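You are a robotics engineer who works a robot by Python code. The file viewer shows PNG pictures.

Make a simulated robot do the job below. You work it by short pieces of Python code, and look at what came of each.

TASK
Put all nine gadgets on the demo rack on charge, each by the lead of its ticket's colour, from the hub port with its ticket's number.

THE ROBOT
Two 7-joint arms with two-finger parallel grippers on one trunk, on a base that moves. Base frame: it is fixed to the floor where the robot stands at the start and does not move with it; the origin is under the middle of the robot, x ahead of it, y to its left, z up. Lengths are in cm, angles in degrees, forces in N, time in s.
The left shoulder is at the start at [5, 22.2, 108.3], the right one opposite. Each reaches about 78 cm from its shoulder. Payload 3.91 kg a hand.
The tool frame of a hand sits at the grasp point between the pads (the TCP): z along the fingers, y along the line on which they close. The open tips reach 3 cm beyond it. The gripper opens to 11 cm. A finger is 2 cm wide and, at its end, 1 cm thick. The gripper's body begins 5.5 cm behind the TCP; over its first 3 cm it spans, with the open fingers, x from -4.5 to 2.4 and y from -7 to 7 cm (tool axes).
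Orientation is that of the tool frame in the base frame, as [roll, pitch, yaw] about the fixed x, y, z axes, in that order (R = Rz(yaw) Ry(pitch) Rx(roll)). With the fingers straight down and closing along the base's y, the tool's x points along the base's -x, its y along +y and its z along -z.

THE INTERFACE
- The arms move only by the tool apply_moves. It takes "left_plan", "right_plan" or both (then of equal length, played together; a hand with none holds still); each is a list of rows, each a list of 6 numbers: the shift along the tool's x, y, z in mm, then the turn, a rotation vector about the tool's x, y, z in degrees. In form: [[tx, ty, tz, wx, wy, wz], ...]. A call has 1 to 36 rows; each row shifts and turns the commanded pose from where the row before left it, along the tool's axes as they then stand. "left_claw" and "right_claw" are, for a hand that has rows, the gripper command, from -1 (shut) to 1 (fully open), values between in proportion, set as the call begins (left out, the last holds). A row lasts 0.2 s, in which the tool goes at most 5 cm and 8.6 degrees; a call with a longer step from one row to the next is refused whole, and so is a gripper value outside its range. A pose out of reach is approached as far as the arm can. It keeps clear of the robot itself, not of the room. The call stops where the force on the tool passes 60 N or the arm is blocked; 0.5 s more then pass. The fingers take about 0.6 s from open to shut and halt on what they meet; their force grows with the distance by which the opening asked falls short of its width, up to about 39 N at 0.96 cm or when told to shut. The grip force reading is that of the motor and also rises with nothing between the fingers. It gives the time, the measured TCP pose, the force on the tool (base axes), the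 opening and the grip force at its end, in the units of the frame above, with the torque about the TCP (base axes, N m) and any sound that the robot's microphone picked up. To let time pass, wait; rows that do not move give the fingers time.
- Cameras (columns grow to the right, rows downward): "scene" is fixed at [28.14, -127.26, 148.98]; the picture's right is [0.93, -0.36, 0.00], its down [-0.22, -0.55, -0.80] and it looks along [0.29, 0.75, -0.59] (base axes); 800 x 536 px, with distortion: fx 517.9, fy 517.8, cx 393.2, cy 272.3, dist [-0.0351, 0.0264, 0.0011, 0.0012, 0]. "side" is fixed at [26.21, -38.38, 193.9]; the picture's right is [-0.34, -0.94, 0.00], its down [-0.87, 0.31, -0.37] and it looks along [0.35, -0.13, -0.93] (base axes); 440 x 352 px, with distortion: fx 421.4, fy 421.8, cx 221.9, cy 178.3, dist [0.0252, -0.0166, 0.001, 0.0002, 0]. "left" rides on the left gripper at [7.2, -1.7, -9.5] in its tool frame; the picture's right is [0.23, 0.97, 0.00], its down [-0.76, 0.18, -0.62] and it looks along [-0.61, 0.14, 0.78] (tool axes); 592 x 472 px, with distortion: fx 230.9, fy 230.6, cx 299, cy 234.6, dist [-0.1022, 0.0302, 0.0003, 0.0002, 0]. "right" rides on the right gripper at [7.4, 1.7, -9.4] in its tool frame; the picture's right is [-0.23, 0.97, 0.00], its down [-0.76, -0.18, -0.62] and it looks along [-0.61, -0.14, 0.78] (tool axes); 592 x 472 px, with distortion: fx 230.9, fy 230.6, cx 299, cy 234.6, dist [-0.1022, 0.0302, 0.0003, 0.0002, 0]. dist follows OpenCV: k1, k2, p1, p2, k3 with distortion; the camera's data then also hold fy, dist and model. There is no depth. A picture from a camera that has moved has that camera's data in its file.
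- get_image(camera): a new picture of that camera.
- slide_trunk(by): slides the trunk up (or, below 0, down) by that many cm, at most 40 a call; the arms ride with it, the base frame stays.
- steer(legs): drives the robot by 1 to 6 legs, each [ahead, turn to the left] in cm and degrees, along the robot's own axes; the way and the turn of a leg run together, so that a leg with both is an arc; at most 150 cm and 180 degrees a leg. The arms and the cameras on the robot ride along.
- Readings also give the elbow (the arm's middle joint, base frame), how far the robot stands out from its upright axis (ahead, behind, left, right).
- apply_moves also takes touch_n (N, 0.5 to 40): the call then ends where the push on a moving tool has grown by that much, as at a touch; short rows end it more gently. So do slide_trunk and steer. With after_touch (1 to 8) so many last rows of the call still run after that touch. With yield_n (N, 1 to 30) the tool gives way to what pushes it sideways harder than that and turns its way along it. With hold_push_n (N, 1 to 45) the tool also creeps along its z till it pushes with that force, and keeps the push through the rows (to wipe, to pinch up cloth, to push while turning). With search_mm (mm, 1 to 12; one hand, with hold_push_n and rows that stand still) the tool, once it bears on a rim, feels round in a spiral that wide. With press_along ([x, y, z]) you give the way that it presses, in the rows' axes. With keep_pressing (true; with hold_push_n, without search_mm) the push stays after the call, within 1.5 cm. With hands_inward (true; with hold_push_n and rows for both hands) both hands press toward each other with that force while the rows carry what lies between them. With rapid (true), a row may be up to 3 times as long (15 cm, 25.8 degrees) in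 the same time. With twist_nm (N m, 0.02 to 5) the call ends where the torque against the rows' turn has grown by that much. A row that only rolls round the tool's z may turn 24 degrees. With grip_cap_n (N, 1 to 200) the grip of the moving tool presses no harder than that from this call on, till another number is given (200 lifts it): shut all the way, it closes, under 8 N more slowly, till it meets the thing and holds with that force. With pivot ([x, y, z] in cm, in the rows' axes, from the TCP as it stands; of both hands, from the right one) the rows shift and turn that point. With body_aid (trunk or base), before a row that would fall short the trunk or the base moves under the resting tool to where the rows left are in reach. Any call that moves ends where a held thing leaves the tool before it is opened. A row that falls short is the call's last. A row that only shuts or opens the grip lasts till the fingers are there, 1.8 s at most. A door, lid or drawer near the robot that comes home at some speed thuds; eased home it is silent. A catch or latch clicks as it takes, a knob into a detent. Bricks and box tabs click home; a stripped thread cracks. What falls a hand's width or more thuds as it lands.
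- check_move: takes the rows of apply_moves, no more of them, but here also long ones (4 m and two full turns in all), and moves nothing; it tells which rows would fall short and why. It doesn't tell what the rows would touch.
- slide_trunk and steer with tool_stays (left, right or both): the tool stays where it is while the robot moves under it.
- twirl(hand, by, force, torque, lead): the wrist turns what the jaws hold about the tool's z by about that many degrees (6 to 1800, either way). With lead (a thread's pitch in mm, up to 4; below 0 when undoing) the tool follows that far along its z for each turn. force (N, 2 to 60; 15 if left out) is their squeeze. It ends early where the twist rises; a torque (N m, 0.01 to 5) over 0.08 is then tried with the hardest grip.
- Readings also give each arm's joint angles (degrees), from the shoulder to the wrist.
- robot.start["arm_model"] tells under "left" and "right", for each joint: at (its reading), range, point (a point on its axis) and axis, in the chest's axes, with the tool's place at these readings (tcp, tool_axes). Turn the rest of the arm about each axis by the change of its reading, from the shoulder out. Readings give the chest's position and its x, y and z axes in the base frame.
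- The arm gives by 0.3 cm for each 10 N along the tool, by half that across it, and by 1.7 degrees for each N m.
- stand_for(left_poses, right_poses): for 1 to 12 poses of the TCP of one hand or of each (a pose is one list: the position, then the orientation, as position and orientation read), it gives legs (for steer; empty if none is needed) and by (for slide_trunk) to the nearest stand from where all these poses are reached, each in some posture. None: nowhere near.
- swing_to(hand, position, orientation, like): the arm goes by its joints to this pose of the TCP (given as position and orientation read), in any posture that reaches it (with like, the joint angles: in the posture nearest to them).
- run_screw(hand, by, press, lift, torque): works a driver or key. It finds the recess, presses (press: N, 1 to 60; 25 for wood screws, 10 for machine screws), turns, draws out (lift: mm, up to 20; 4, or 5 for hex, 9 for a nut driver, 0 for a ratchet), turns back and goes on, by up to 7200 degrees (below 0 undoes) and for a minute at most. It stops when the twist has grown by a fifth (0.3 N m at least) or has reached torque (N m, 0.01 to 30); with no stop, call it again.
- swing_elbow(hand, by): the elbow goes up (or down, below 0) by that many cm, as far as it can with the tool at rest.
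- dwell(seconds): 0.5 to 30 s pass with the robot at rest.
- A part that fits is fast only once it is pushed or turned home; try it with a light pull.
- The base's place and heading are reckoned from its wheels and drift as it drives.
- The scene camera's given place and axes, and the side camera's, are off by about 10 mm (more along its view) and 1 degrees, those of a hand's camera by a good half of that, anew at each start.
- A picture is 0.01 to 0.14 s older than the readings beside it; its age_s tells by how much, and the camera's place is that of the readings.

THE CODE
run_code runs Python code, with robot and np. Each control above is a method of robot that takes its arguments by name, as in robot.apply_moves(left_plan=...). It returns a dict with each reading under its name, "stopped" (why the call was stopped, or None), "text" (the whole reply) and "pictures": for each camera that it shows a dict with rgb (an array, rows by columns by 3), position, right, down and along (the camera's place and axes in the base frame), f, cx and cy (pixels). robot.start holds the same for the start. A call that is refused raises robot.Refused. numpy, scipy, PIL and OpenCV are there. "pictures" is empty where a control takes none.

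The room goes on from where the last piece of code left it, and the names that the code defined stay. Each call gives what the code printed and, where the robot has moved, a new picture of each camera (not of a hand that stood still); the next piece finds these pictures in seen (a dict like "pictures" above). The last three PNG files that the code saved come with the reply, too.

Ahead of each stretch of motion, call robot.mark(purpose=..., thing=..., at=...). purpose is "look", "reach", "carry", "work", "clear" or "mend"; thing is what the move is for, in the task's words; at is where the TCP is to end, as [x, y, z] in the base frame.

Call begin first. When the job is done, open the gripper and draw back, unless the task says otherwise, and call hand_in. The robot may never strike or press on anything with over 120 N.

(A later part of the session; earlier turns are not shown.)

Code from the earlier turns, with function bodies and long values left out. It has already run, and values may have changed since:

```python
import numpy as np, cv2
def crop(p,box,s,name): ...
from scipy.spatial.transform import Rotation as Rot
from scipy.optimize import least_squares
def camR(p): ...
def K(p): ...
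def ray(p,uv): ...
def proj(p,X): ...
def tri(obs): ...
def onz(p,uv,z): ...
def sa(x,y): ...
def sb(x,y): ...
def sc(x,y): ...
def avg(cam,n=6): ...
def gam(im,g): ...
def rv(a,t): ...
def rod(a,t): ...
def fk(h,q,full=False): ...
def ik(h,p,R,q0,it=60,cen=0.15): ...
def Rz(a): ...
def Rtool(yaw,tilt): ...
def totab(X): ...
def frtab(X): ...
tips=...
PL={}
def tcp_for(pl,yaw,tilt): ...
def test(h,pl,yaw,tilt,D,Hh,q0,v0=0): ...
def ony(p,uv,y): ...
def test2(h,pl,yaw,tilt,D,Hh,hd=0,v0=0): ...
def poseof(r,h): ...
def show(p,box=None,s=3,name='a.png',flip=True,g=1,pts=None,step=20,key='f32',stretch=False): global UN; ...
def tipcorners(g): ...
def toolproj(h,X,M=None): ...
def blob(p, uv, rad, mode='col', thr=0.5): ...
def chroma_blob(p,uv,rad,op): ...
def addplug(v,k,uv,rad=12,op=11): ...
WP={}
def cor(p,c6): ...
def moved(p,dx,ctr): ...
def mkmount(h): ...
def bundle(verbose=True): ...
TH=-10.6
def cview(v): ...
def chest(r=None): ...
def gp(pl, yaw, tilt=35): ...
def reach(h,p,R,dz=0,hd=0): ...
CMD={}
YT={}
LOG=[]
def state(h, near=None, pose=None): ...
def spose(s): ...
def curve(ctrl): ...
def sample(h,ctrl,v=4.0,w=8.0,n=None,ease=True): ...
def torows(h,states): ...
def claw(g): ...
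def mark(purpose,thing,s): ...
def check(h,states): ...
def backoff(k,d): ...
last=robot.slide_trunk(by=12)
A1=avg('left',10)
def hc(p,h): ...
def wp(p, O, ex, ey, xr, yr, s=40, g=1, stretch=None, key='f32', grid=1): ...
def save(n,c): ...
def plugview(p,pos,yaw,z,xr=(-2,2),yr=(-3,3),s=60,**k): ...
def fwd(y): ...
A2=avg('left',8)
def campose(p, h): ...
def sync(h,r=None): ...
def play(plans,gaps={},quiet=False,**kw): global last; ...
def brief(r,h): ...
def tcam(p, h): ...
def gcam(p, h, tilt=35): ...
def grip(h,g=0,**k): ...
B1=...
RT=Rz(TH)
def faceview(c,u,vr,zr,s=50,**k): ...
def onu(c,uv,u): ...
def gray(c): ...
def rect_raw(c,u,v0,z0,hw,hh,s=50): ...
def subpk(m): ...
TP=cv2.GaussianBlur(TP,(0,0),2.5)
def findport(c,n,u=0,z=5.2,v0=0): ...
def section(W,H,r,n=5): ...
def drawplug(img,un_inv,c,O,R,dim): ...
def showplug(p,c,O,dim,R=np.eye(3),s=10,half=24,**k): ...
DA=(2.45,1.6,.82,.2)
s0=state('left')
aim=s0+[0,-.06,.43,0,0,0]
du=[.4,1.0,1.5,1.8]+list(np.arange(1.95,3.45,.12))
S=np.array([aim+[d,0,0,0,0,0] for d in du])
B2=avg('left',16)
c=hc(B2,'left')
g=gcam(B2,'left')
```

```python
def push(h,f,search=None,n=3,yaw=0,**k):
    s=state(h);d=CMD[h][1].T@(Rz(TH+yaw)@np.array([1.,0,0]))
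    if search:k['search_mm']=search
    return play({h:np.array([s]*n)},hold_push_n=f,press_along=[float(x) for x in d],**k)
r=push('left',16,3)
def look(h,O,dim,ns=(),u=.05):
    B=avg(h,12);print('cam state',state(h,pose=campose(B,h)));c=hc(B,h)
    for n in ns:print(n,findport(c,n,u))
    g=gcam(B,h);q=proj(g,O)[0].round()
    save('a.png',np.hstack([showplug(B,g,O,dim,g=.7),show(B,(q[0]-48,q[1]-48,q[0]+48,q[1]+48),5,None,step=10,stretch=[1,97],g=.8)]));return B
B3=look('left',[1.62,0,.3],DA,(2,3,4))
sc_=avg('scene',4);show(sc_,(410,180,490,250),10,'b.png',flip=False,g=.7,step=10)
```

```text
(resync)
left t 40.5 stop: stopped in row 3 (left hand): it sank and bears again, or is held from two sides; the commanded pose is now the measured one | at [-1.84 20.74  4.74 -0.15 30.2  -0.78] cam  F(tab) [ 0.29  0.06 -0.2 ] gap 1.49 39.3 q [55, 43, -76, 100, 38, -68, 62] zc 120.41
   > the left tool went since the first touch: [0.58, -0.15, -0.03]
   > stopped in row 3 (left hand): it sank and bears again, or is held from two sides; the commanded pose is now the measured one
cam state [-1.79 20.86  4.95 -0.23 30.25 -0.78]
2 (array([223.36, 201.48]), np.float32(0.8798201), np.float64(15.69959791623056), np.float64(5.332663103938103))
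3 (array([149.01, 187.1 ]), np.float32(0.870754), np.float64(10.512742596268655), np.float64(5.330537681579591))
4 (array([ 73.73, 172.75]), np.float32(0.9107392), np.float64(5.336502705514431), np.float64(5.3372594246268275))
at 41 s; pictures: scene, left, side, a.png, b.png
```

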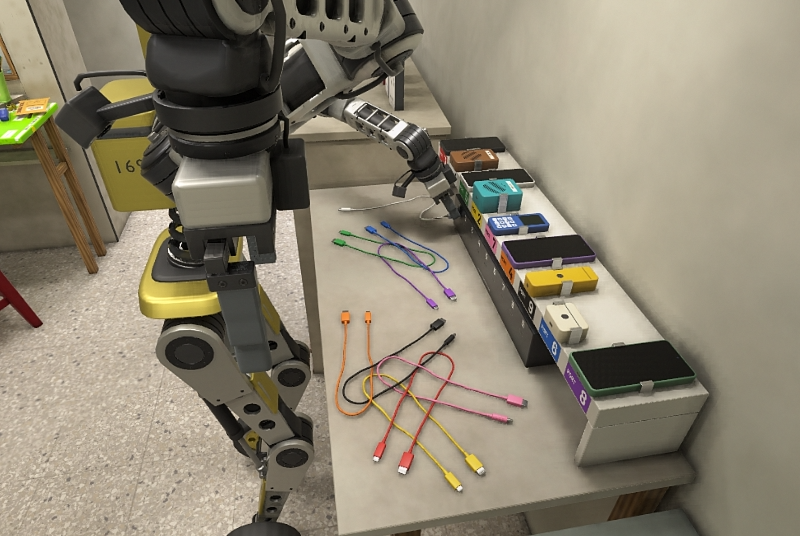

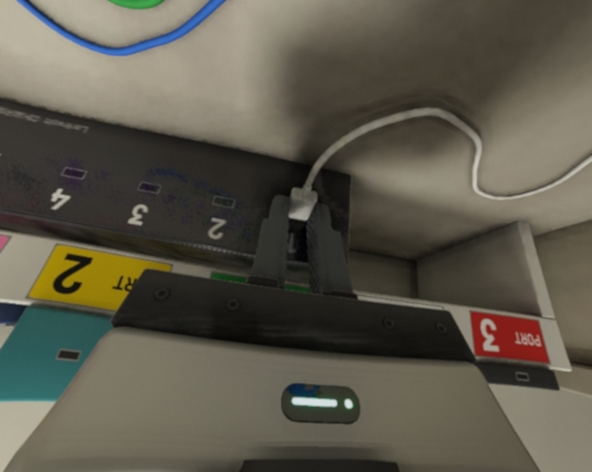

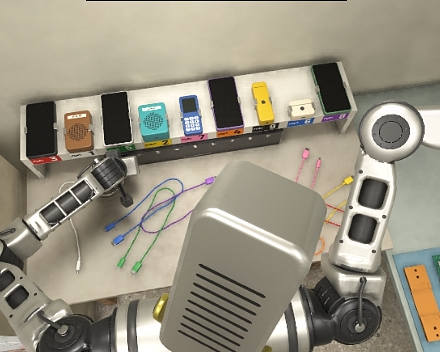

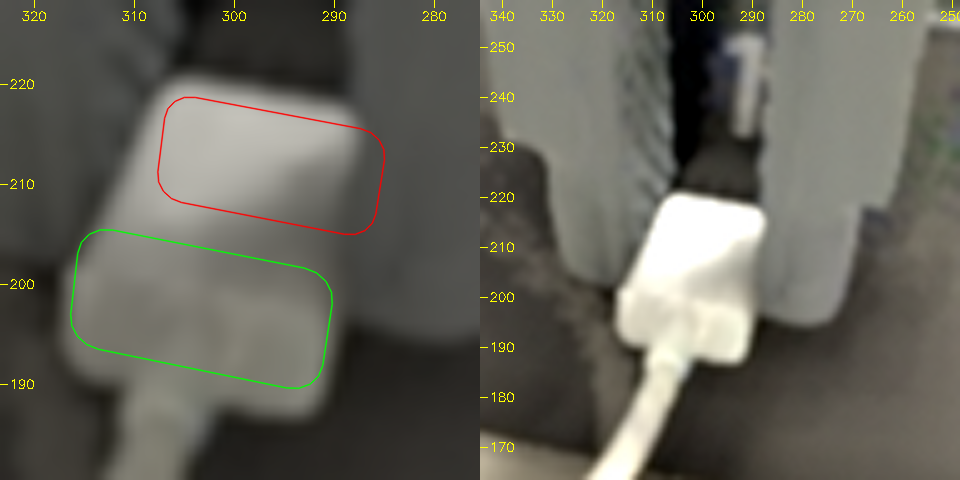

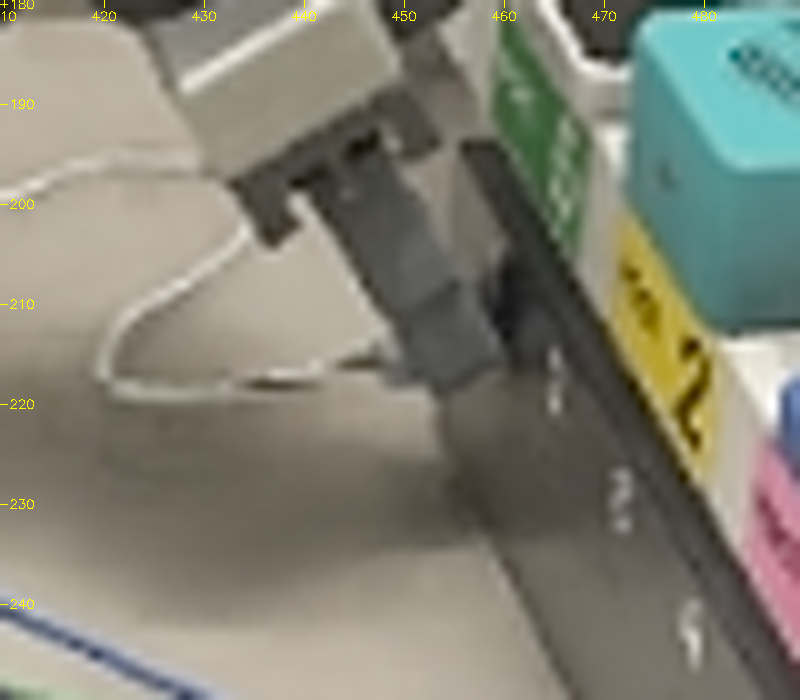

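```python
print(r['text'])
c=hc(B3,'left')
def Ry(a):return rod([0,1,0],np.radians(a))
save('a.png',np.vstack([np.hstack([showplug(B3,c,frtab([u,20.88,5.33]),DA,R=RT@Ry(-pt),g=.6,s=9,half=22) for u in(-.5,-.25,0)]) for pt in(0,4)]))
```

```text
t: 40.5
left_position: [77.88, -29.59, 87.59]
left_orientation: [-179.1, 30.2, 169.7]
left_ft_force: [0.3, 0.0, -0.2]
left_mean force: [-8.65, 0.5, 1.23]
left_torque: [0.03, 0.04, -0.01]
left_finger_gap: 1.49
left_finger_force: 39.3
left_joint angles: [55.3, 43.3, -75.6, 100.2, 37.7, -68.0, 62.4]
left_elbow: [55.43, -2.21, 107.71]
right_position: [28.15, -95.2, 126.91]
right_orientation: [180.0, -0.1, 168.6]
right_ft_force: [-1.1, -0.2, -0.4]
right_mean force: [0.08, 0.05, -0.05]
right_torque: [0.0, 0.0, -0.03]
right_finger_gap: 11.01
right_finger_force: 0.0
right_joint angles: [125.9, 12.1, 62.6, 92.9, 52.9, 103.5, 61.7]
right_elbow: [44.78, -72.91, 138.05]
left joints allow a turn about the tool's z of: [270.0, -170.0]
the left tool went since the first touch: [0.58, -0.15, -0.03]
trunk travel left (down, up): [-44.6, 3.7]
robot x, y, heading: [23.55, -37.51, -11.3]
stands out: [54.0, 29.3, 48.0, 62.4]
chest position: [23.53, -37.71, 120.41]
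chest axes: [[0.9799, -0.1995, 0.0002], [0.1995, 0.9799, 0.0], [-0.0002, 0.0, 1.0]]
stopped in row 3 (left hand): it sank and bears again, or is held from two sides; the commanded pose is now the measured one
at 41 s; pictures: a.png
```

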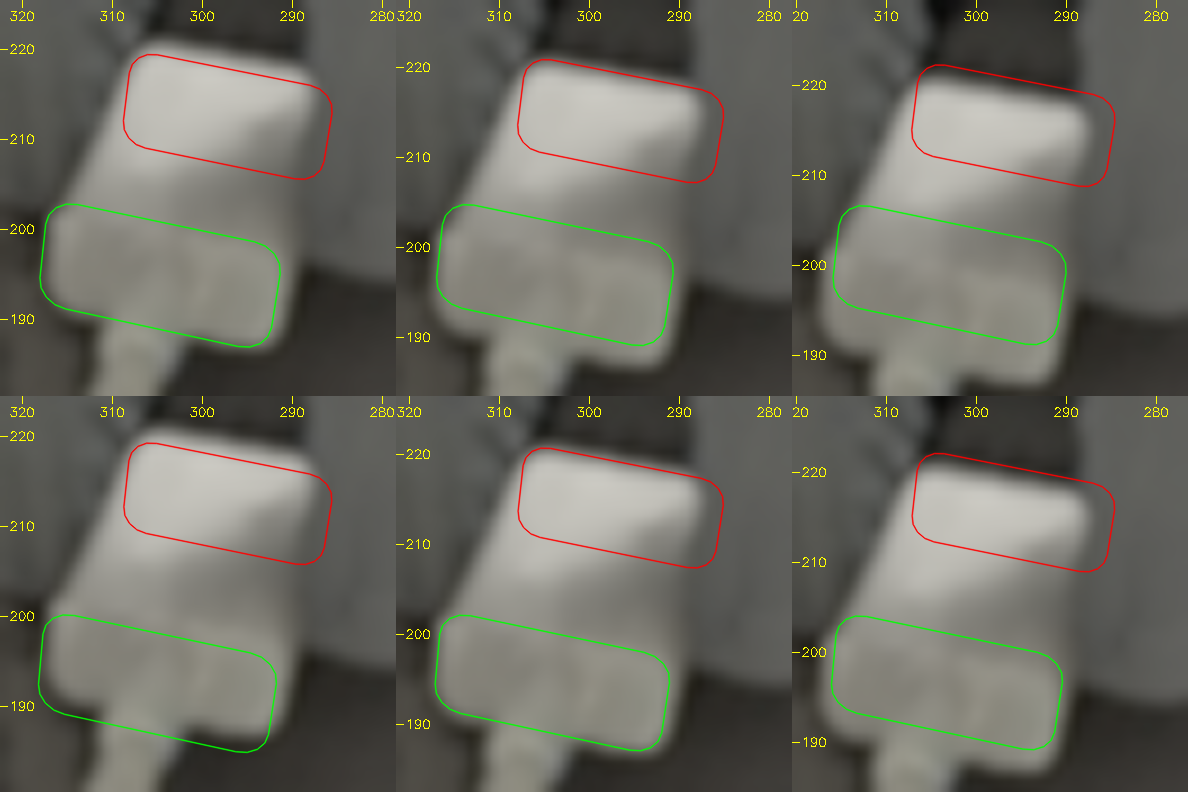

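```python
show(A2,(405,150,525,205),10,'a.png',step=10,g=.7)
show(A2,(410,70,530,135),10,'b.png',step=10,g=.7)
c=hc(A2,'left')
save('c.png',np.hstack([plugview(cc,totab(WP[k]),PL[k][1]-dy,.25+z,s=70,g=.8,grid=.5,xr=(-1.5,2)) for cc in(hc(A1,'left'),c) for k,z,dy in(('blA',.62,3),('blS',.5,0))]))
```

```text
at 41 s; pictures: a.png, b.png, c.png
```

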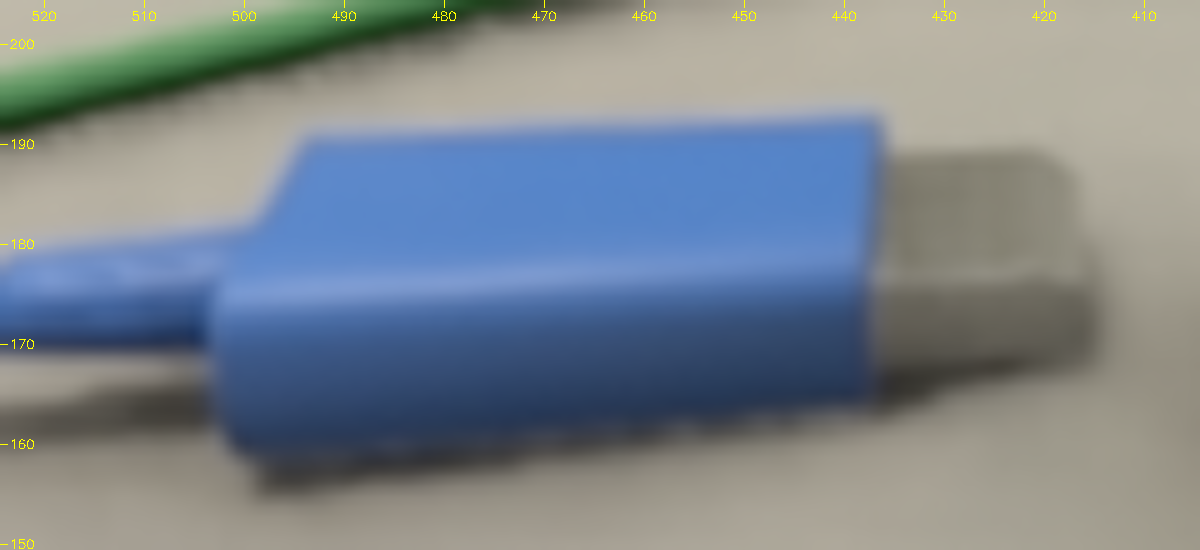

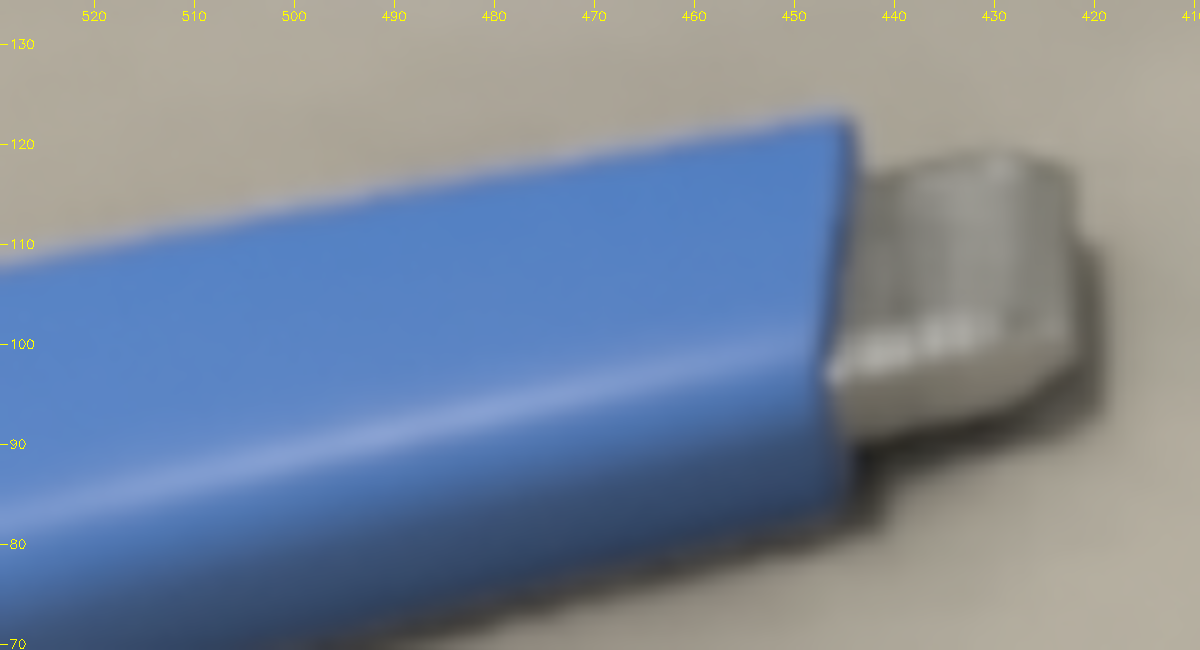

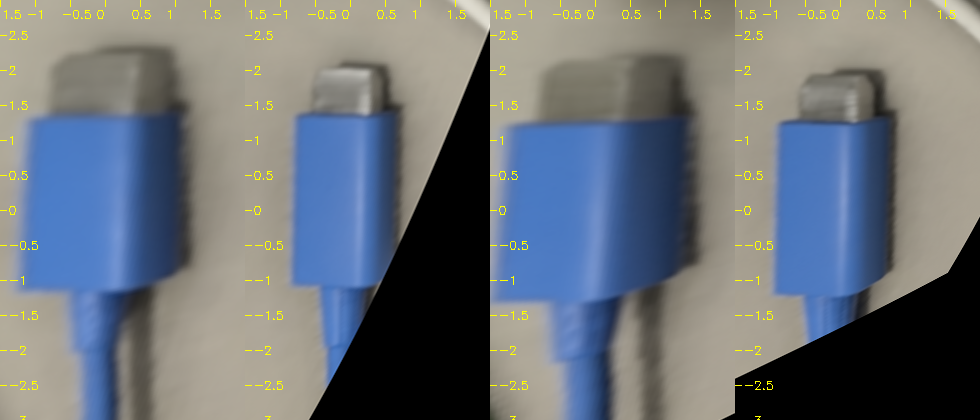

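```python
s0=state('left');print(s0)
goal=np.array([s0[0]-.42,s0[1],s0[2]+.05,0,35,0])
mark('mend','white lead, hub plug: grip further back',goal)
r=play({'left':np.array([s0,s0,(s0+goal)/2,goal])},{'left':2.3})
B4=avg('left',12);c=hc(B4,'left');print(state('left',pose=campose(B4,'left')))
fp=[findport(c,n,.05) for n in(2,3,4)];print(fp)
v1=np.mean([f[2]+5.2*(i+1) for i,f in enumerate(fp)]);z1=np.mean([f[3] for f in fp])
save('a.png',np.hstack([showplug(B4,c,frtab([u,v1,z1]),(2.4,1.6,.82,.2),R=RT,g=.6,s=9,half=22) for u in(-.4,-.2,0)]))
```

```text
[-1.84 20.74  4.74 -0.15 30.2  -0.78]
left t 41.9 stop: None | at [-2.21 20.87  4.77 -0.23 34.9   0.25] cam  F(tab) [-0.53  0.1  -0.8 ] gap 2.27 0.0 q [53, 44, -76, 104, 30, -67, 66] zc 120.42
[-2.26 20.86  5.06 -0.26 34.96  0.29]
[(array([223.69, 202.59]), np.float32(0.87985265), np.float64(15.624212838113309), np.float64(5.373717675805092)), (array([150.75, 189.63]), np.float32(0.9087852), np.float64(10.40395426630974), np.float64(5.362426586598158)), (array([ 76.67, 176.65]), np.float32(0.9078915), np.float64(5.183972361385822), np.float64(5.35710015565157))]
at 42 s; pictures: scene, left, side, a.png
```

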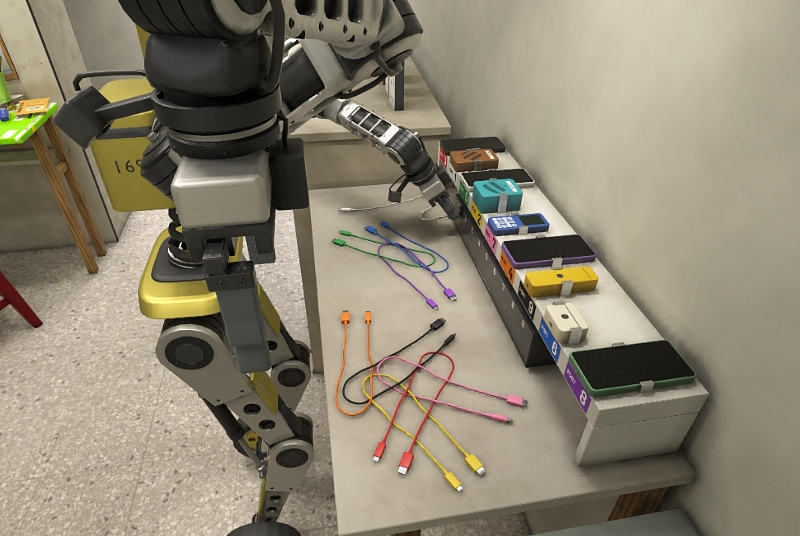

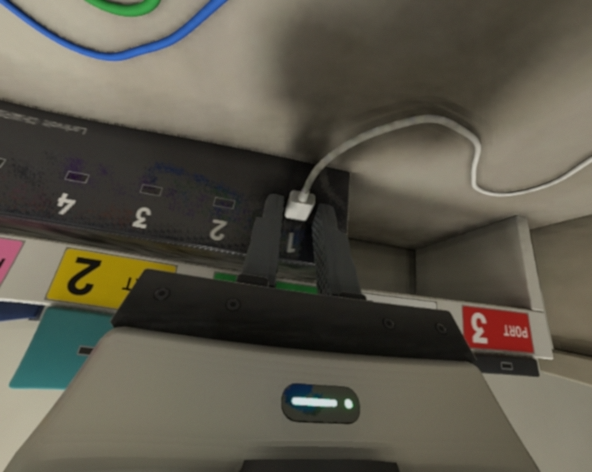

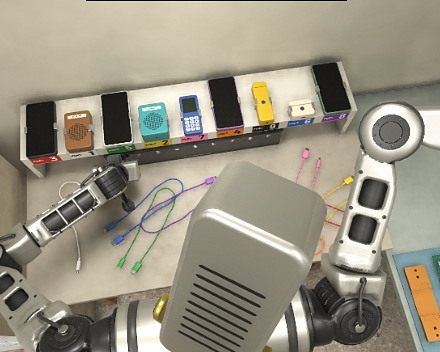

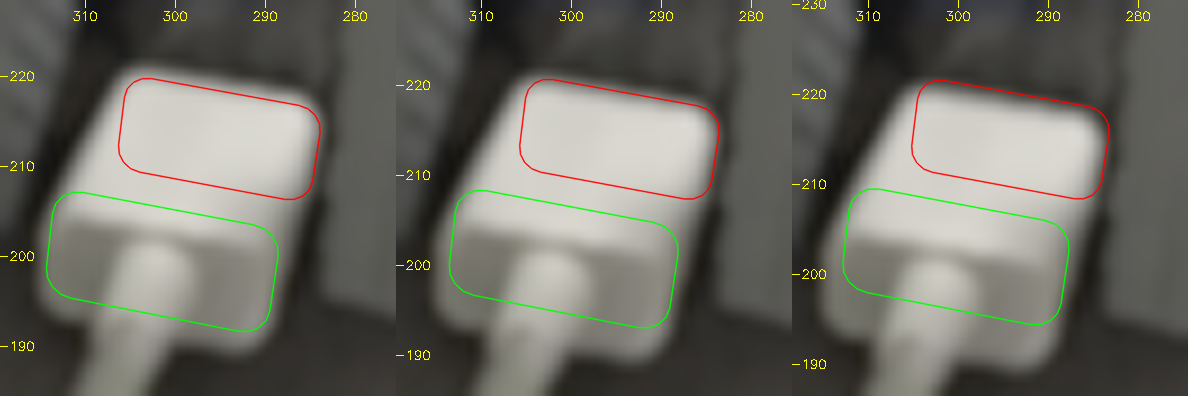

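```python
s0=state('left')
mark('work','white lead, hub plug into port 1',s0+[.3,0,0,0,0,0])
r=grip('left')
S=np.array([s0+[d,0,min(d,.3)*.15,0,0,0] for d in np.arange(.08,1.1,.08)])
r=play({'left':S},touch_n=20)
B5=avg('left',12);c=hc(B5,'left');print(state('left',pose=campose(B5,'left')))
fp=[findport(c,n,.05) for n in(2,3,4)];print(fp)
v1=np.mean([f[2]+5.2*(i+1) for i,f in enumerate(fp)]);z1=np.mean([f[3] for f in fp])
save('a.png',np.hstack([showplug(B5,c,frtab([u,v1,z1]),(2.4,1.6,.82,.2),R=RT,g=.6,s=9,half=22) for u in(-.4,-.2,0)]))
```

```text
left t 42.5 stop: None | at [-2.21 20.88  4.76 -0.23 34.9   0.25] cam  F(tab) [-1.04 -0.4  -0.5 ] gap 1.45 38.8 q [53, 44, -76, 104, 30, -67, 66] zc 120.42
  (resync)
left t 45.4 stop: None | at [-1.96 20.68  4.78 -0.33 34.    0.25] cam  F(tab) [-15.63   0.33   4.3 ] gap 1.45 39.1 q [54, 44, -76, 102, 32, -67, 65] zc 120.37
   > heard: snap
[-1.8  20.86  4.8  -0.2  33.97  0.28]
[(array([223.75, 201.06]), np.float32(0.9016595), np.float64(15.703553652465345), np.float64(5.151915081739426)), (array([149.67, 187.93]), np.float32(0.90826815), np.float64(10.552347581386567), np.float64(5.147905122041703)), (array([ 74.28, 174.76]), np.float32(0.91080314), np.float64(5.40368552595377), np.float64(5.15003118634224))]
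at 45 s; pictures: scene, left, side, a.png
```

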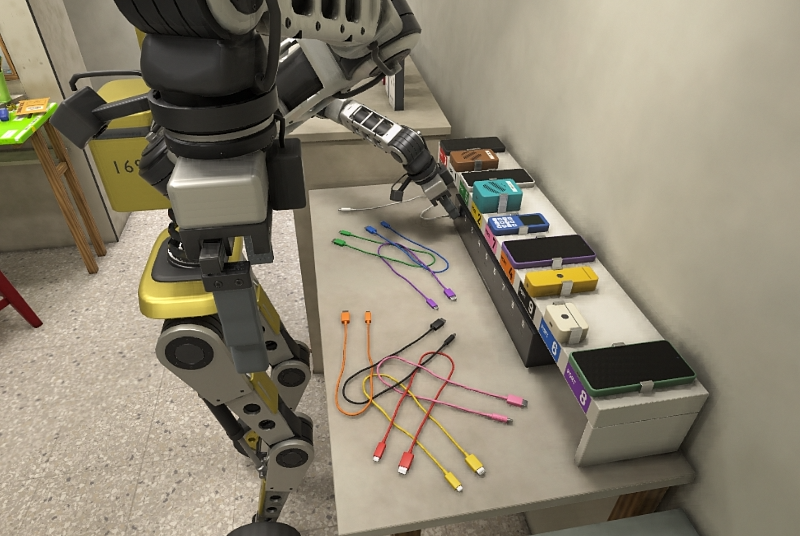

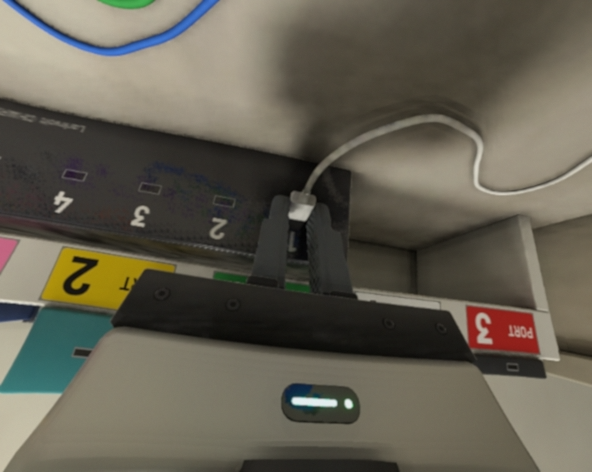

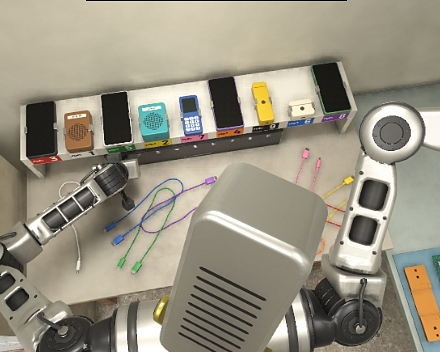

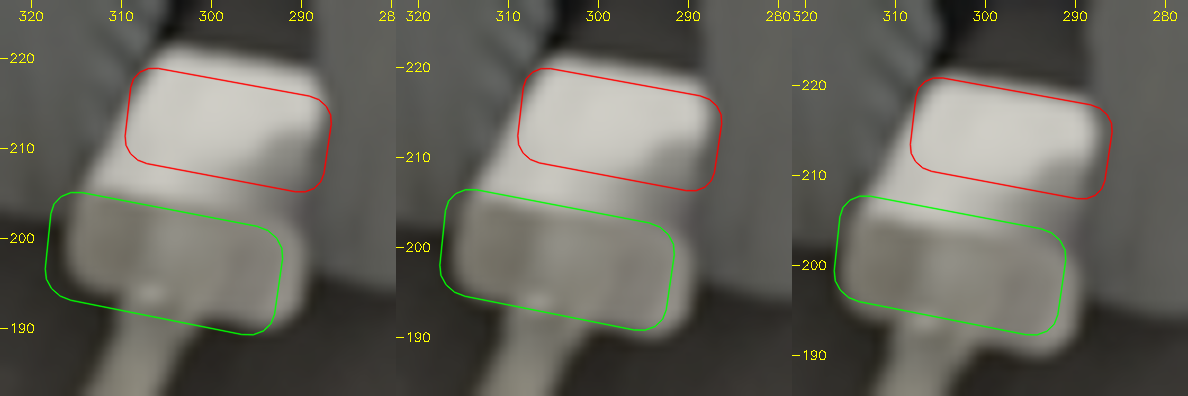

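```python
def play(plans,gaps={},quiet=False,**kw):
    global last
    N=len(next(iter(plans.values())))
    nch=-(-N//36);cuts=np.linspace(0,N,nch+1).round().astype(int)
    for a,b in zip(cuts,cuts[1:]):
        args={h+'_plan':torows(h,S[a:b]) for h,S in plans.items()}
        for h,g in gaps.items():args[h+'_claw']=claw(g)
        r=robot.apply_moves(**args,**kw);last=r;LOG.append(r)
        for h,S in plans.items():
            YT[h]=S[b-1][3];CMD[h]=spose(S[b-1]);pm,Rm=poseof(r,h)
            slack=.5+.06*np.linalg.norm(r[h+'_ft_force'])
            if r['stopped'] or 'a touch' in r['text'] or np.linalg.norm(pm-CMD[h][0])>slack or Rot.from_matrix(Rm.T@CMD[h][1]).magnitude()>.045 or 'hold_push_n' in kw: sync(h);print('  (resync)')
            if not quiet or r['stopped']:brief(r,h)
        if r['stopped']:break
    return r
def brief(r,h):
    s=state(h,pose=poseof(r,h))
    print(h,'t',r['t'],'| at',s,'F',(Rz(-TH)@np.array(r.get(h+'_mean force',r[h+'_ft_force']))).round(1),'gap',r[h+'_finger_gap'],r[h+'_finger_force'],'q',np.round(r[h+'_joint angles']).astype(int).tolist(),'zc',r['chest position'][2])
    known=('t:','left_','right_','trunk travel','robot x','stands out','chest ','left joints allow','right joints allow')
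    for l in r['text'].split('\n'):
        if l.strip() and not l.startswith(known):print('   >',l[:170])
CMD['left']=spose(S[-1]);s1=S[-1].copy();e=s1-[.92,0,0,0,0,0]
r=play({'left':np.array([s1-[.5,0,0,0,0,0],e,e,e,e])})
```

```text
left t 46.5 | at [-1.97 20.78  4.74 -0.16 35.   -0.08] F [ 1.3 -0.9 -0.1] gap 1.45 38.8 q [53, 44, -76, 103, 30, -67, 66] zc 120.37
at 47 s; pictures: scene, side
```

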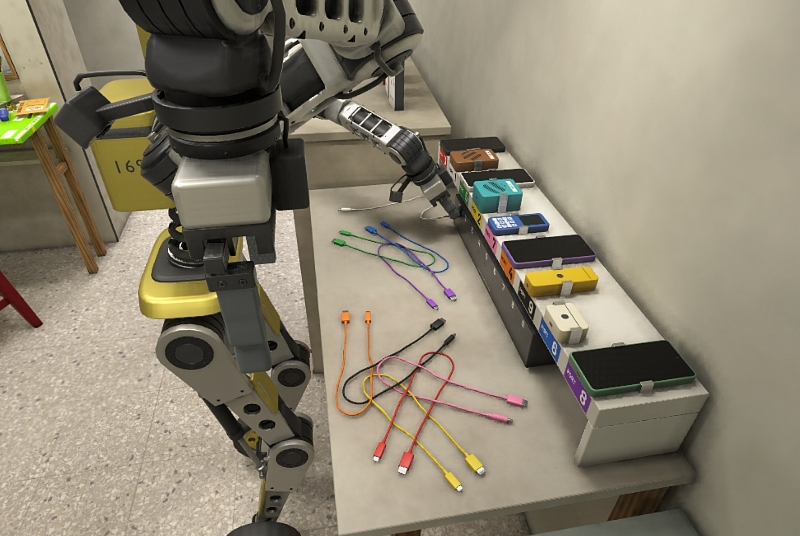

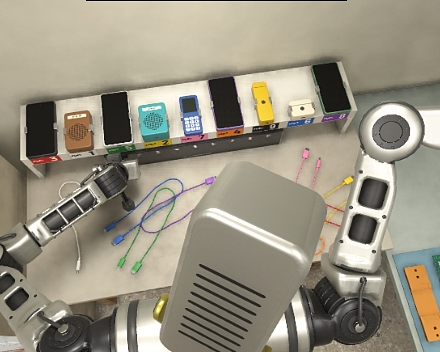

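```python
from scipy.optimize import minimize
from scipy.spatial import ConvexHull
from scipy.ndimage import map_coordinates,gaussian_filter
ZT=0.25   # table top in the table frame
DA=(2.4,1.6,.82,.2);DC=(2.4,1.22,.68,.22);DB=(2.4,.92,.92,.459)
def shot(h,n=10,wc=.4):
    # averaged hand picture; camera placed by the best estimate of the tool pose
    B=avg(h,n);p1,R1=poseof(last,h);p2,R2=campose(B,h)
    p=wc*CMD[h][0]+(1-wc)*(p1+p2)/2;R=Rot.from_matrix([R1,R2]).mean().as_matrix()
    t=tcam(B,h);B['tool']=(p,R);B['raw']={k:B[k] for k in('position','right','down','along')}
    B['position']=p+R@t['position']
    for k in('right','down','along'):B[k]=R@t[k]
    B['s']=state(h,pose=(p,R));return B
def feat(B,sig=.6):
    im=B['f32'];m=im.mean(2,keepdims=True);f=(im-m)/(m+25)*110+np.log(m+12)*22
    return [gaussian_filter(f[...,i],sig) for i in range(3)]
def outline(c,O,R,dim,n=48):
    L,W,H,r=dim;sec=section(W,H,r);P=np.vstack([np.c_[np.full(len(sec),x),sec] for x in(0,-L)])
    q=proj(c,O+P@R.T);q=q[ConvexHull(q).vertices];q=np.vstack([q,q[:1]]);d=np.r_[0,np.cumsum(np.linalg.norm(np.diff(q,axis=0),axis=1))]
    t=np.linspace(0,d[-1],n,endpoint=False);f=lambda t:np.c_[np.interp(t%d[-1],d,q[:,0]),np.interp(t%d[-1],d,q[:,1])]
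    p=f(t);tg=f(t+1)-f(t-1);tg/=np.linalg.norm(tg,axis=1)[:,None];return p,np.c_[tg[:,1],-tg[:,0]]
def samp(F,q): return np.stack([map_coordinates(f,[q[:,1],q[:,0]],order=1,mode='nearest') for f in F],1)
def fitplug(B,pos,yaw,dim,rng=.7,roll=0,chroma=True,zc=None):
    F=feat(B);zc=ZT+dim[2]/2 if zc is None else zc
    def pose(x):
        R=Rz(TH+x[2]*10)@rod([1,0,0],np.radians(roll));return frtab([x[0],x[1],zc])+R[:,0]*dim[0]/2,R
    def cost(x,d):
        p,n=outline(B,*pose(x),dim);a=samp(F,p-n*d);b=samp(F,p+n*d)
        if chroma:
            w=a.mean(0)-b.mean(0);w-=w.mean()*.85;w/=np.linalg.norm(w)+1e-6;return -np.mean((a-b)@w)
        return -np.mean(np.sqrt(np.linalg.norm(a-b,axis=1)))
    g=[(cost([pos[0]+a,pos[1]+b,yaw/10],2.5),a,b) for a in np.arange(-rng,rng+.01,.17) for b in np.arange(-rng,rng+.01,.17)];_,a,b=min(g)
    x=np.array([pos[0]+a,pos[1]+b,yaw/10])
    for d in(2.2,1.0):
        x=minimize(cost,x,args=(d,),method='Nelder-Mead',options=dict(initial_simplex=np.vstack([x,x+np.diag([.1,.1,.4])]),xatol=.003,fatol=1e-3)).x
    O,R=pose(x);return x[:2],x[2]*10,showplug(B,B,O,dim,R=R,s=7,half=32,g=.8)
def hover(k,yaw=None,z=4.3,tilt=35):
    p,y=PL[k];y=y if yaw is None else yaw;return np.r_[p[:2]-.8*fwd(y),z,y,tilt,0]
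for k in tips: PL[k]=(totab(WP[k]),PL[k][1])
c=hc(A1,'left')
ims=[]
for k,dm in(('grA',DA),('blA',DA),('grS',DC),('blS',DC)):
    p,y,im=fitplug(c,PL[k][0],PL[k][1],dm);print(k,PL[k],p,y);PL[k]=(p,y);ims.append(im[:420,:420] if im.shape[0]>=420 else np.zeros((420,420,3),np.uint8))
save('a.png',np.hstack(ims))
s0=state('left')
for y in(PL['grA'][1]-360,PL['grA'][1]):
    g=hover('grA',y);sg=np.sign(y)
    S=sample('left',[s0+[-1.5,0,2.5,0,0,0],[-10,20,12,0,35],[-22,20,13,y*.6,30],g+[0,0,5,0,0,0],g]);print(y,len(S));check('left',S)
```

```text
grA (array([-29.42,  20.19,   0.64]), np.float64(143.25662582763826)) [-29.73  20.13] 138.62773243721236
blA (array([-21.29,  24.33,   0.63]), np.float64(121.43210814675561)) [-21.56  24.29] 116.68292341441654
grS (array([-27.63,  24.16,   0.53]), np.float64(149.06867931158007)) [-27.9   24.13] 145.90519308877867
blS (array([-17.39,  26.44,   0.49]), np.float64(119.41046071992699)) [-17.64  26.46] 117.72241977806075
-221.37226756278764 31
check: every row is in reach
138.62773243721236 21
check: left hand would fall short: row 13, 14, 15, 16, 17, 18, 19, 20 (row 13: joint 6, 7 at its end (1 is at the shoulder); short by 1.0 cm and 7.0 degrees; another posture of the arm reaches the last pose; with body_aid the robot looks for a place from which the rows are in reach)
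at 47 s; pictures: scene, side, a.png
```

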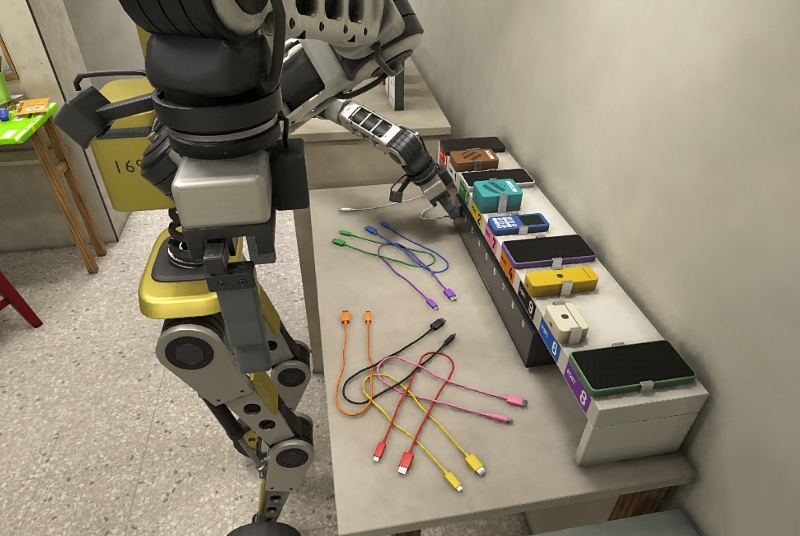

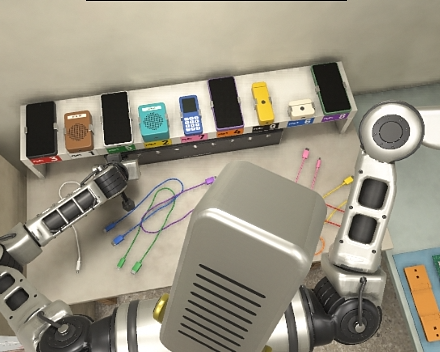

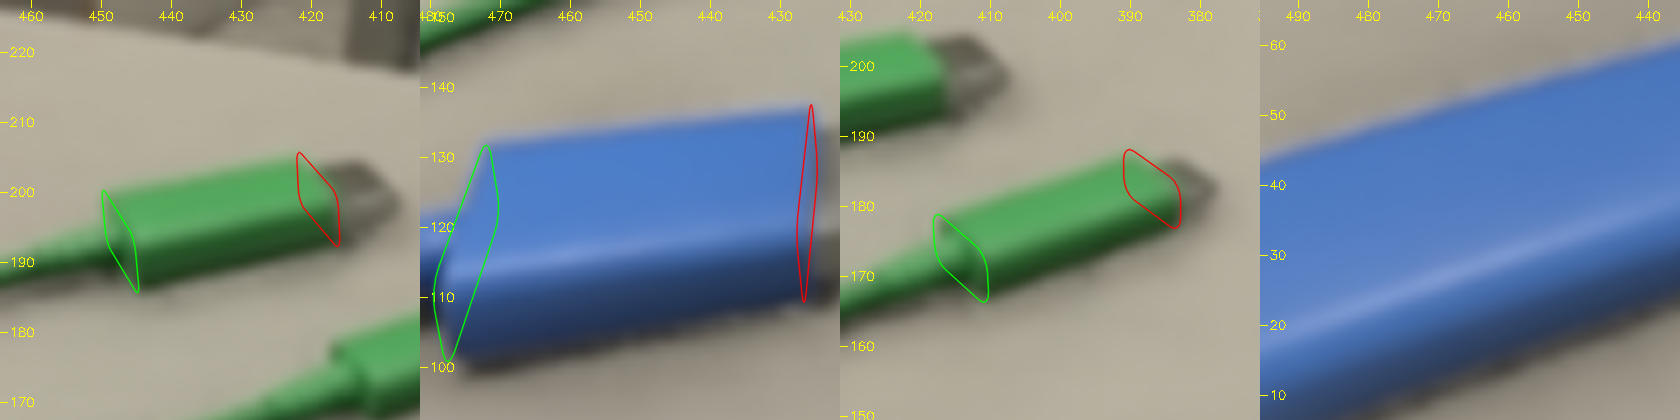

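```python
def release(h,thing,up=2.2):
    s0=state(h);e=s0+[-1.2,0,up,0,0,0];mark('clear',thing,e)
    return s0,e
def goto(h,ctrl,gap=None,pre=(),v=4,w=8,force=False):
    S=sample(h,ctrl,v=v,w=w)
    if len(pre):S=np.vstack([pre,S])
    T=S if len(S)<=36 else S[np.linspace(0,len(S)-1,36).round().astype(int)]
    c=robot.check_move(**{h+'_plan':torows(h,T)})
    if 'every row' not in c['text'] and not force: print('NOT RUN:',c['text']);return None
    return play({h:S},{} if gap is None else {h:gap})
def meas(h,k,dim,**kw):
    B=shot(h);p,y,im=fitplug(B,PL[k][0],PL[k][1],dim,**kw);print(k,'was',PL[k][0][:2],round(PL[k][1],1),'now',p,round(y,1),'hand',B['s']);PL[k]=(p,y);save('a.png',im);return B
h='left';s0=state(h);y=PL['grA'][1]-360;g=hover('grA',y)
mark('reach','green lead, hub plug',g)
r=goto(h,[s0+[-1.5,0,2.5,0,0,0],[-10,20,12,0,35],[-22,20,13,y*.6,30],g+[0,0,5,0,0,0],g],3.8,pre=[s0])
B=meas(h,'grA',DA)
```

```text
left t 53.5 | at [ -29.     19.49    4.18 -221.33   35.2     0.25] F [ 0.3 -0.  -0.8] gap 3.77 0.1 q [71, 33, -104, 111, 89, -100, -138] zc 120.25
grA was [-29.73  20.13] 138.6 now [-29.43  20.31] 140.4 hand [ -29.11   19.63    4.27 -221.3    35.15    0.24]
at 54 s; pictures: scene, left, side, a.png
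```

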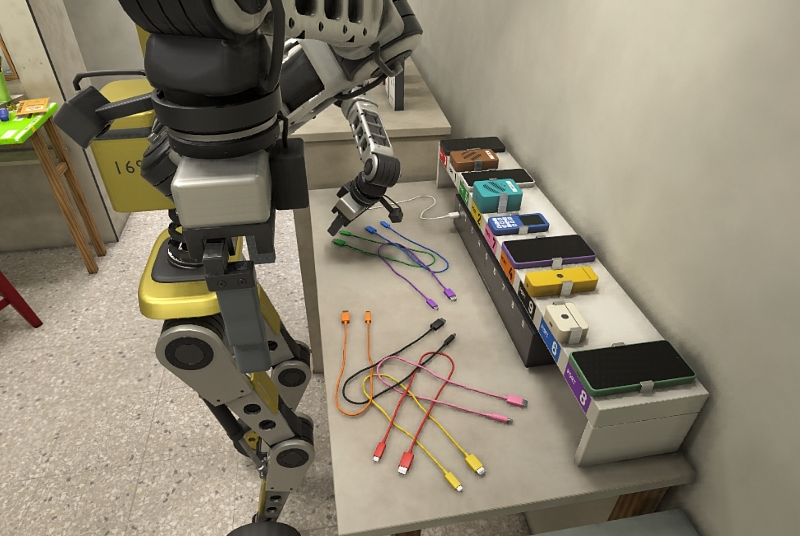

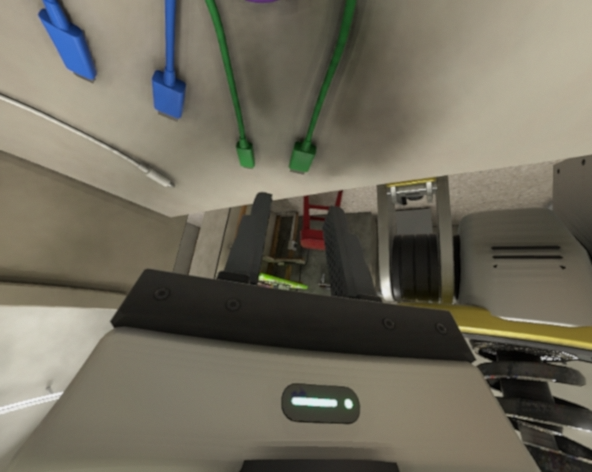

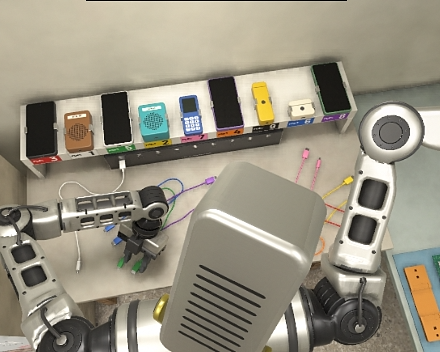

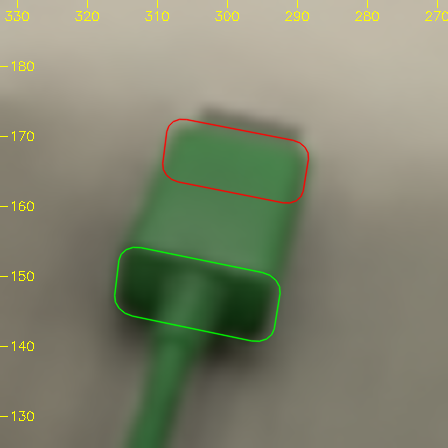

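```python
HOLD={}
def unwrap(y,near): return y+360*round((near-y)/360)
def descend(h,k,dim,back=.8,tilt=35,roll=0):
    s0=state(h);y=unwrap(PL[k][1],s0[3]);g=PL[k][0][:2]-back*fwd(y)
    S=list(sample(h,[[*g,min(2.5,s0[2]),y,tilt,roll],[*g,ZT+.55,y,tilt,roll]],v=1.2,w=6,ease=False))+[np.array([*g,z,y,tilt,roll]) for z in ZT+np.arange(.42,-.6,-.1)]
    S.append(S[-1]+[0,0,.06,0,0,0])
    r=play({h:np.array(S)},touch_n=2.5,after_touch=1)
    B=shot(h,8,wc=0);s=B['s'];sync(h)
    p,yy,im=fitplug(B,PL[k][0],y,dim,rng=.35,zc=s[2]-.07+dim[2]/2);d=Rz(-s[3])[:2,:2]@(p-s[:2])
    O=[d[0]+dim[0]/2,0,dim[2]/2-.07];HOLD[h]=dict(k=k,O=np.array(O),dim=dim,tilt=tilt)
    print('in grip frame: shoulder %.2f side %.2f yaw %.1f'%(O[0],d[1],yy-s[3]),'z',s[2].round(2));return im,O[0],d[1],'a touch' in r['text']
def hubfix(B,ns):
    # camera shift that puts the seen slots on the model (u=0, z=5.2, 5.2 apart); gives the hand's place against the hub
    ob=[]
    for n in ns:
        f=findport(B,n,.05)
        if f is not None and f[1]>.72:ob.append((n,f[0]))
    def res(x):
        c=moved(B,np.r_[RT@x[:3],0,0,x[3]],B['tool'][0]);return np.r_[np.concatenate([(proj(c,frtab([.05,(5-n)*5.2,5.2]))[0]-q)/.25 for n,q in ob]),x[0]/.15,x[3]/.3]
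    s=least_squares(res,np.zeros(4));print('slots',[n for n,q in ob],'shift',s.x,'rms',np.sqrt(np.mean(s.fun[:-2]**2)).round(2)*.25)
    return B['s']+np.r_[s.x,0,0]
def held(B,h):
    H=HOLD[h];return showplug(B,gcam(B,h,H['tilt']),H['O'],H['dim'],g=.7,s=9,half=24)
h='left';k='grA'
im,xs,dy,t=descend(h,k,DA)
if t and 1.75<xs<2.25 and abs(dy)<.4:
    grip(h);s0=state(h);n=5
    goal=np.array([.05-3-xs,(5-n)*5.2,5.2-HOLD[h]['O'][2],0,35,0]);mark('carry','green lead, hub plug to port 5',goal)
    r=goto(h,[s0+[0,0,5,0,0,0],[-26,14,10,-150,35],[-20,4,8,-20,35],goal+[-6,0,0,0,0,0],goal],v=3.5,w=7.5)
    if r:
        B=shot(h,14);print(B['s'],hubfix(B,[3,4,6,7,8]));save('a.png',np.hstack([im[:432,:432],held(B,h)]))
else: save('a.png',im)
```

```text
(resync)
left t 57.1 | at [ -28.76   19.84    0.43 -219.88   35.1     0.16] F [-0.5  0.  -0.1] gap 3.77 0.1 q [67, 32, -106, 106, 85, -96, -140] zc 120.25
   > a touch in row 9; it went on from row 15
in grip frame: shoulder 1.88 side 0.07 yaw 2.2 z 0.46
left t 57.7 | at [ -28.61   19.73    0.37 -219.88   35.1     0.16] F [ 0.2 -0.2  0.3] gap 1.48 39.1 q [67, 32, -106, 105, 85, -96, -140] zc 120.25
left t 64.9 | at [-4.7  -0.01  5.03  0.26 35.2   0.08] F [-0.4  0.5  0.4] gap 1.47 39.3 q [50, 9, -75, 90, 16, -86, 74] zc 120.25
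slots [3, 4, 6, 7, 8] shift [0.12 0.04 0.04 0.  ] rms 0.035
[-4.72  0.02  4.96  0.27 35.19  0.1 ] [-4.6   0.06  5.    0.27 35.19  0.1 ]
at 65 s; pictures: scene, left, side, a.png
```

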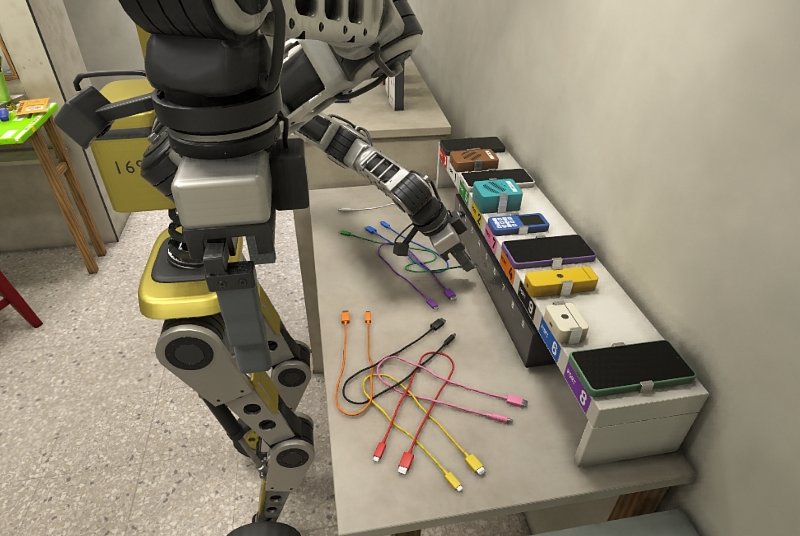

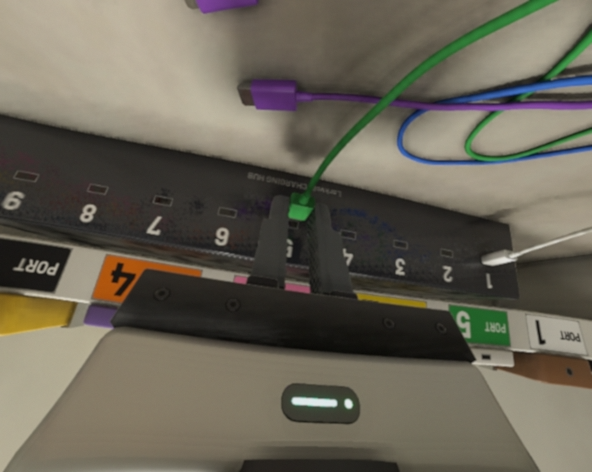

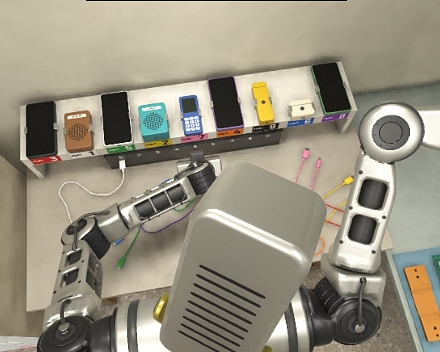

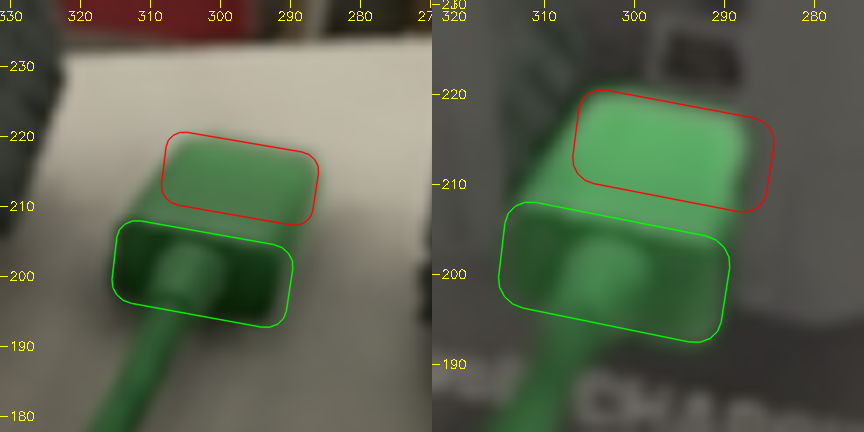

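```python
def insert(h,cur,tgt,O,metal=.9,over=.8,fmax=20,yaw=None,step=.14):
    # cur: hand state against the port's frame; tgt: port centre (u,v,z); O: shoulder in the grip frame
    s0=state(h);want=np.array([tgt[0]-O[0],tgt[1]-O[1],tgt[2]-O[2]]);d=want-cur[:3]
    end=s0.copy();end[:3]+=d
    if yaw is not None:end[3]+=yaw-cur[3]
    free=d[0]-metal-.25
    xs=[free*f for f in(.2,.55,.85,1)]+list(np.arange(free+step,d[0]+over+.01,step));fr=[.45,.85,1,1]+[1]*99
    S=[np.r_[s0[0]+x,s0[1:]+(end[1:]-s0[1:])*f] for x,f in zip(xs,fr)]
    S.append(S[-1].copy());bk=S[-1][0]-end[0]-.05
    S+=[S[-1]-[bk*.6,0,0,0,0,0],S[-1]-[bk,0,0,0,0,0]]
    r=play({h:np.array(S)},touch_n=fmax,after_touch=2)
    return 'snap' in r['text']
def seated(h,n,ns):
    B=shot(h,12);s=hubfix(B,ns);H=HOLD[h];print('hand against hub',s,'-> shoulder gap %.2f'%(.05-s[0]-H['O'][0]));save('a.png',held(B,h));return B
cur=hubfix(B,[3,4,6,7,8]);HOLD[h]['O']=np.array([1.97,0,.30])
mark('work','green lead, hub plug into port 5',[-1.9,0,4.9,0,35,0])
ok=insert(h,cur,[.05,0,5.2],HOLD[h]['O']);print(ok)
B=seated(h,5,[3,4,6,7,8])
```

```text
slots [3, 4, 6, 7, 8] shift [0.12 0.04 0.04 0.  ] rms 0.035
left t 69.1 | at [-2.08 -0.14  4.76  0.08 35.2  -0.16] F [-0.7 -2.7  1.1] gap 1.47 38.8 q [51, 7, -73, 83, 18, -82, 71] zc 120.25
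   > heard: snap
True
slots [3, 4, 6, 7, 8] shift [ 0.06  0.04  0.08 -0.07] rms 0.1225
hand against hub [-2.   -0.03  4.87 -0.   35.17 -0.14] -> shoulder gap 0.08
at 69 s; pictures: scene, left, side, a.png
```

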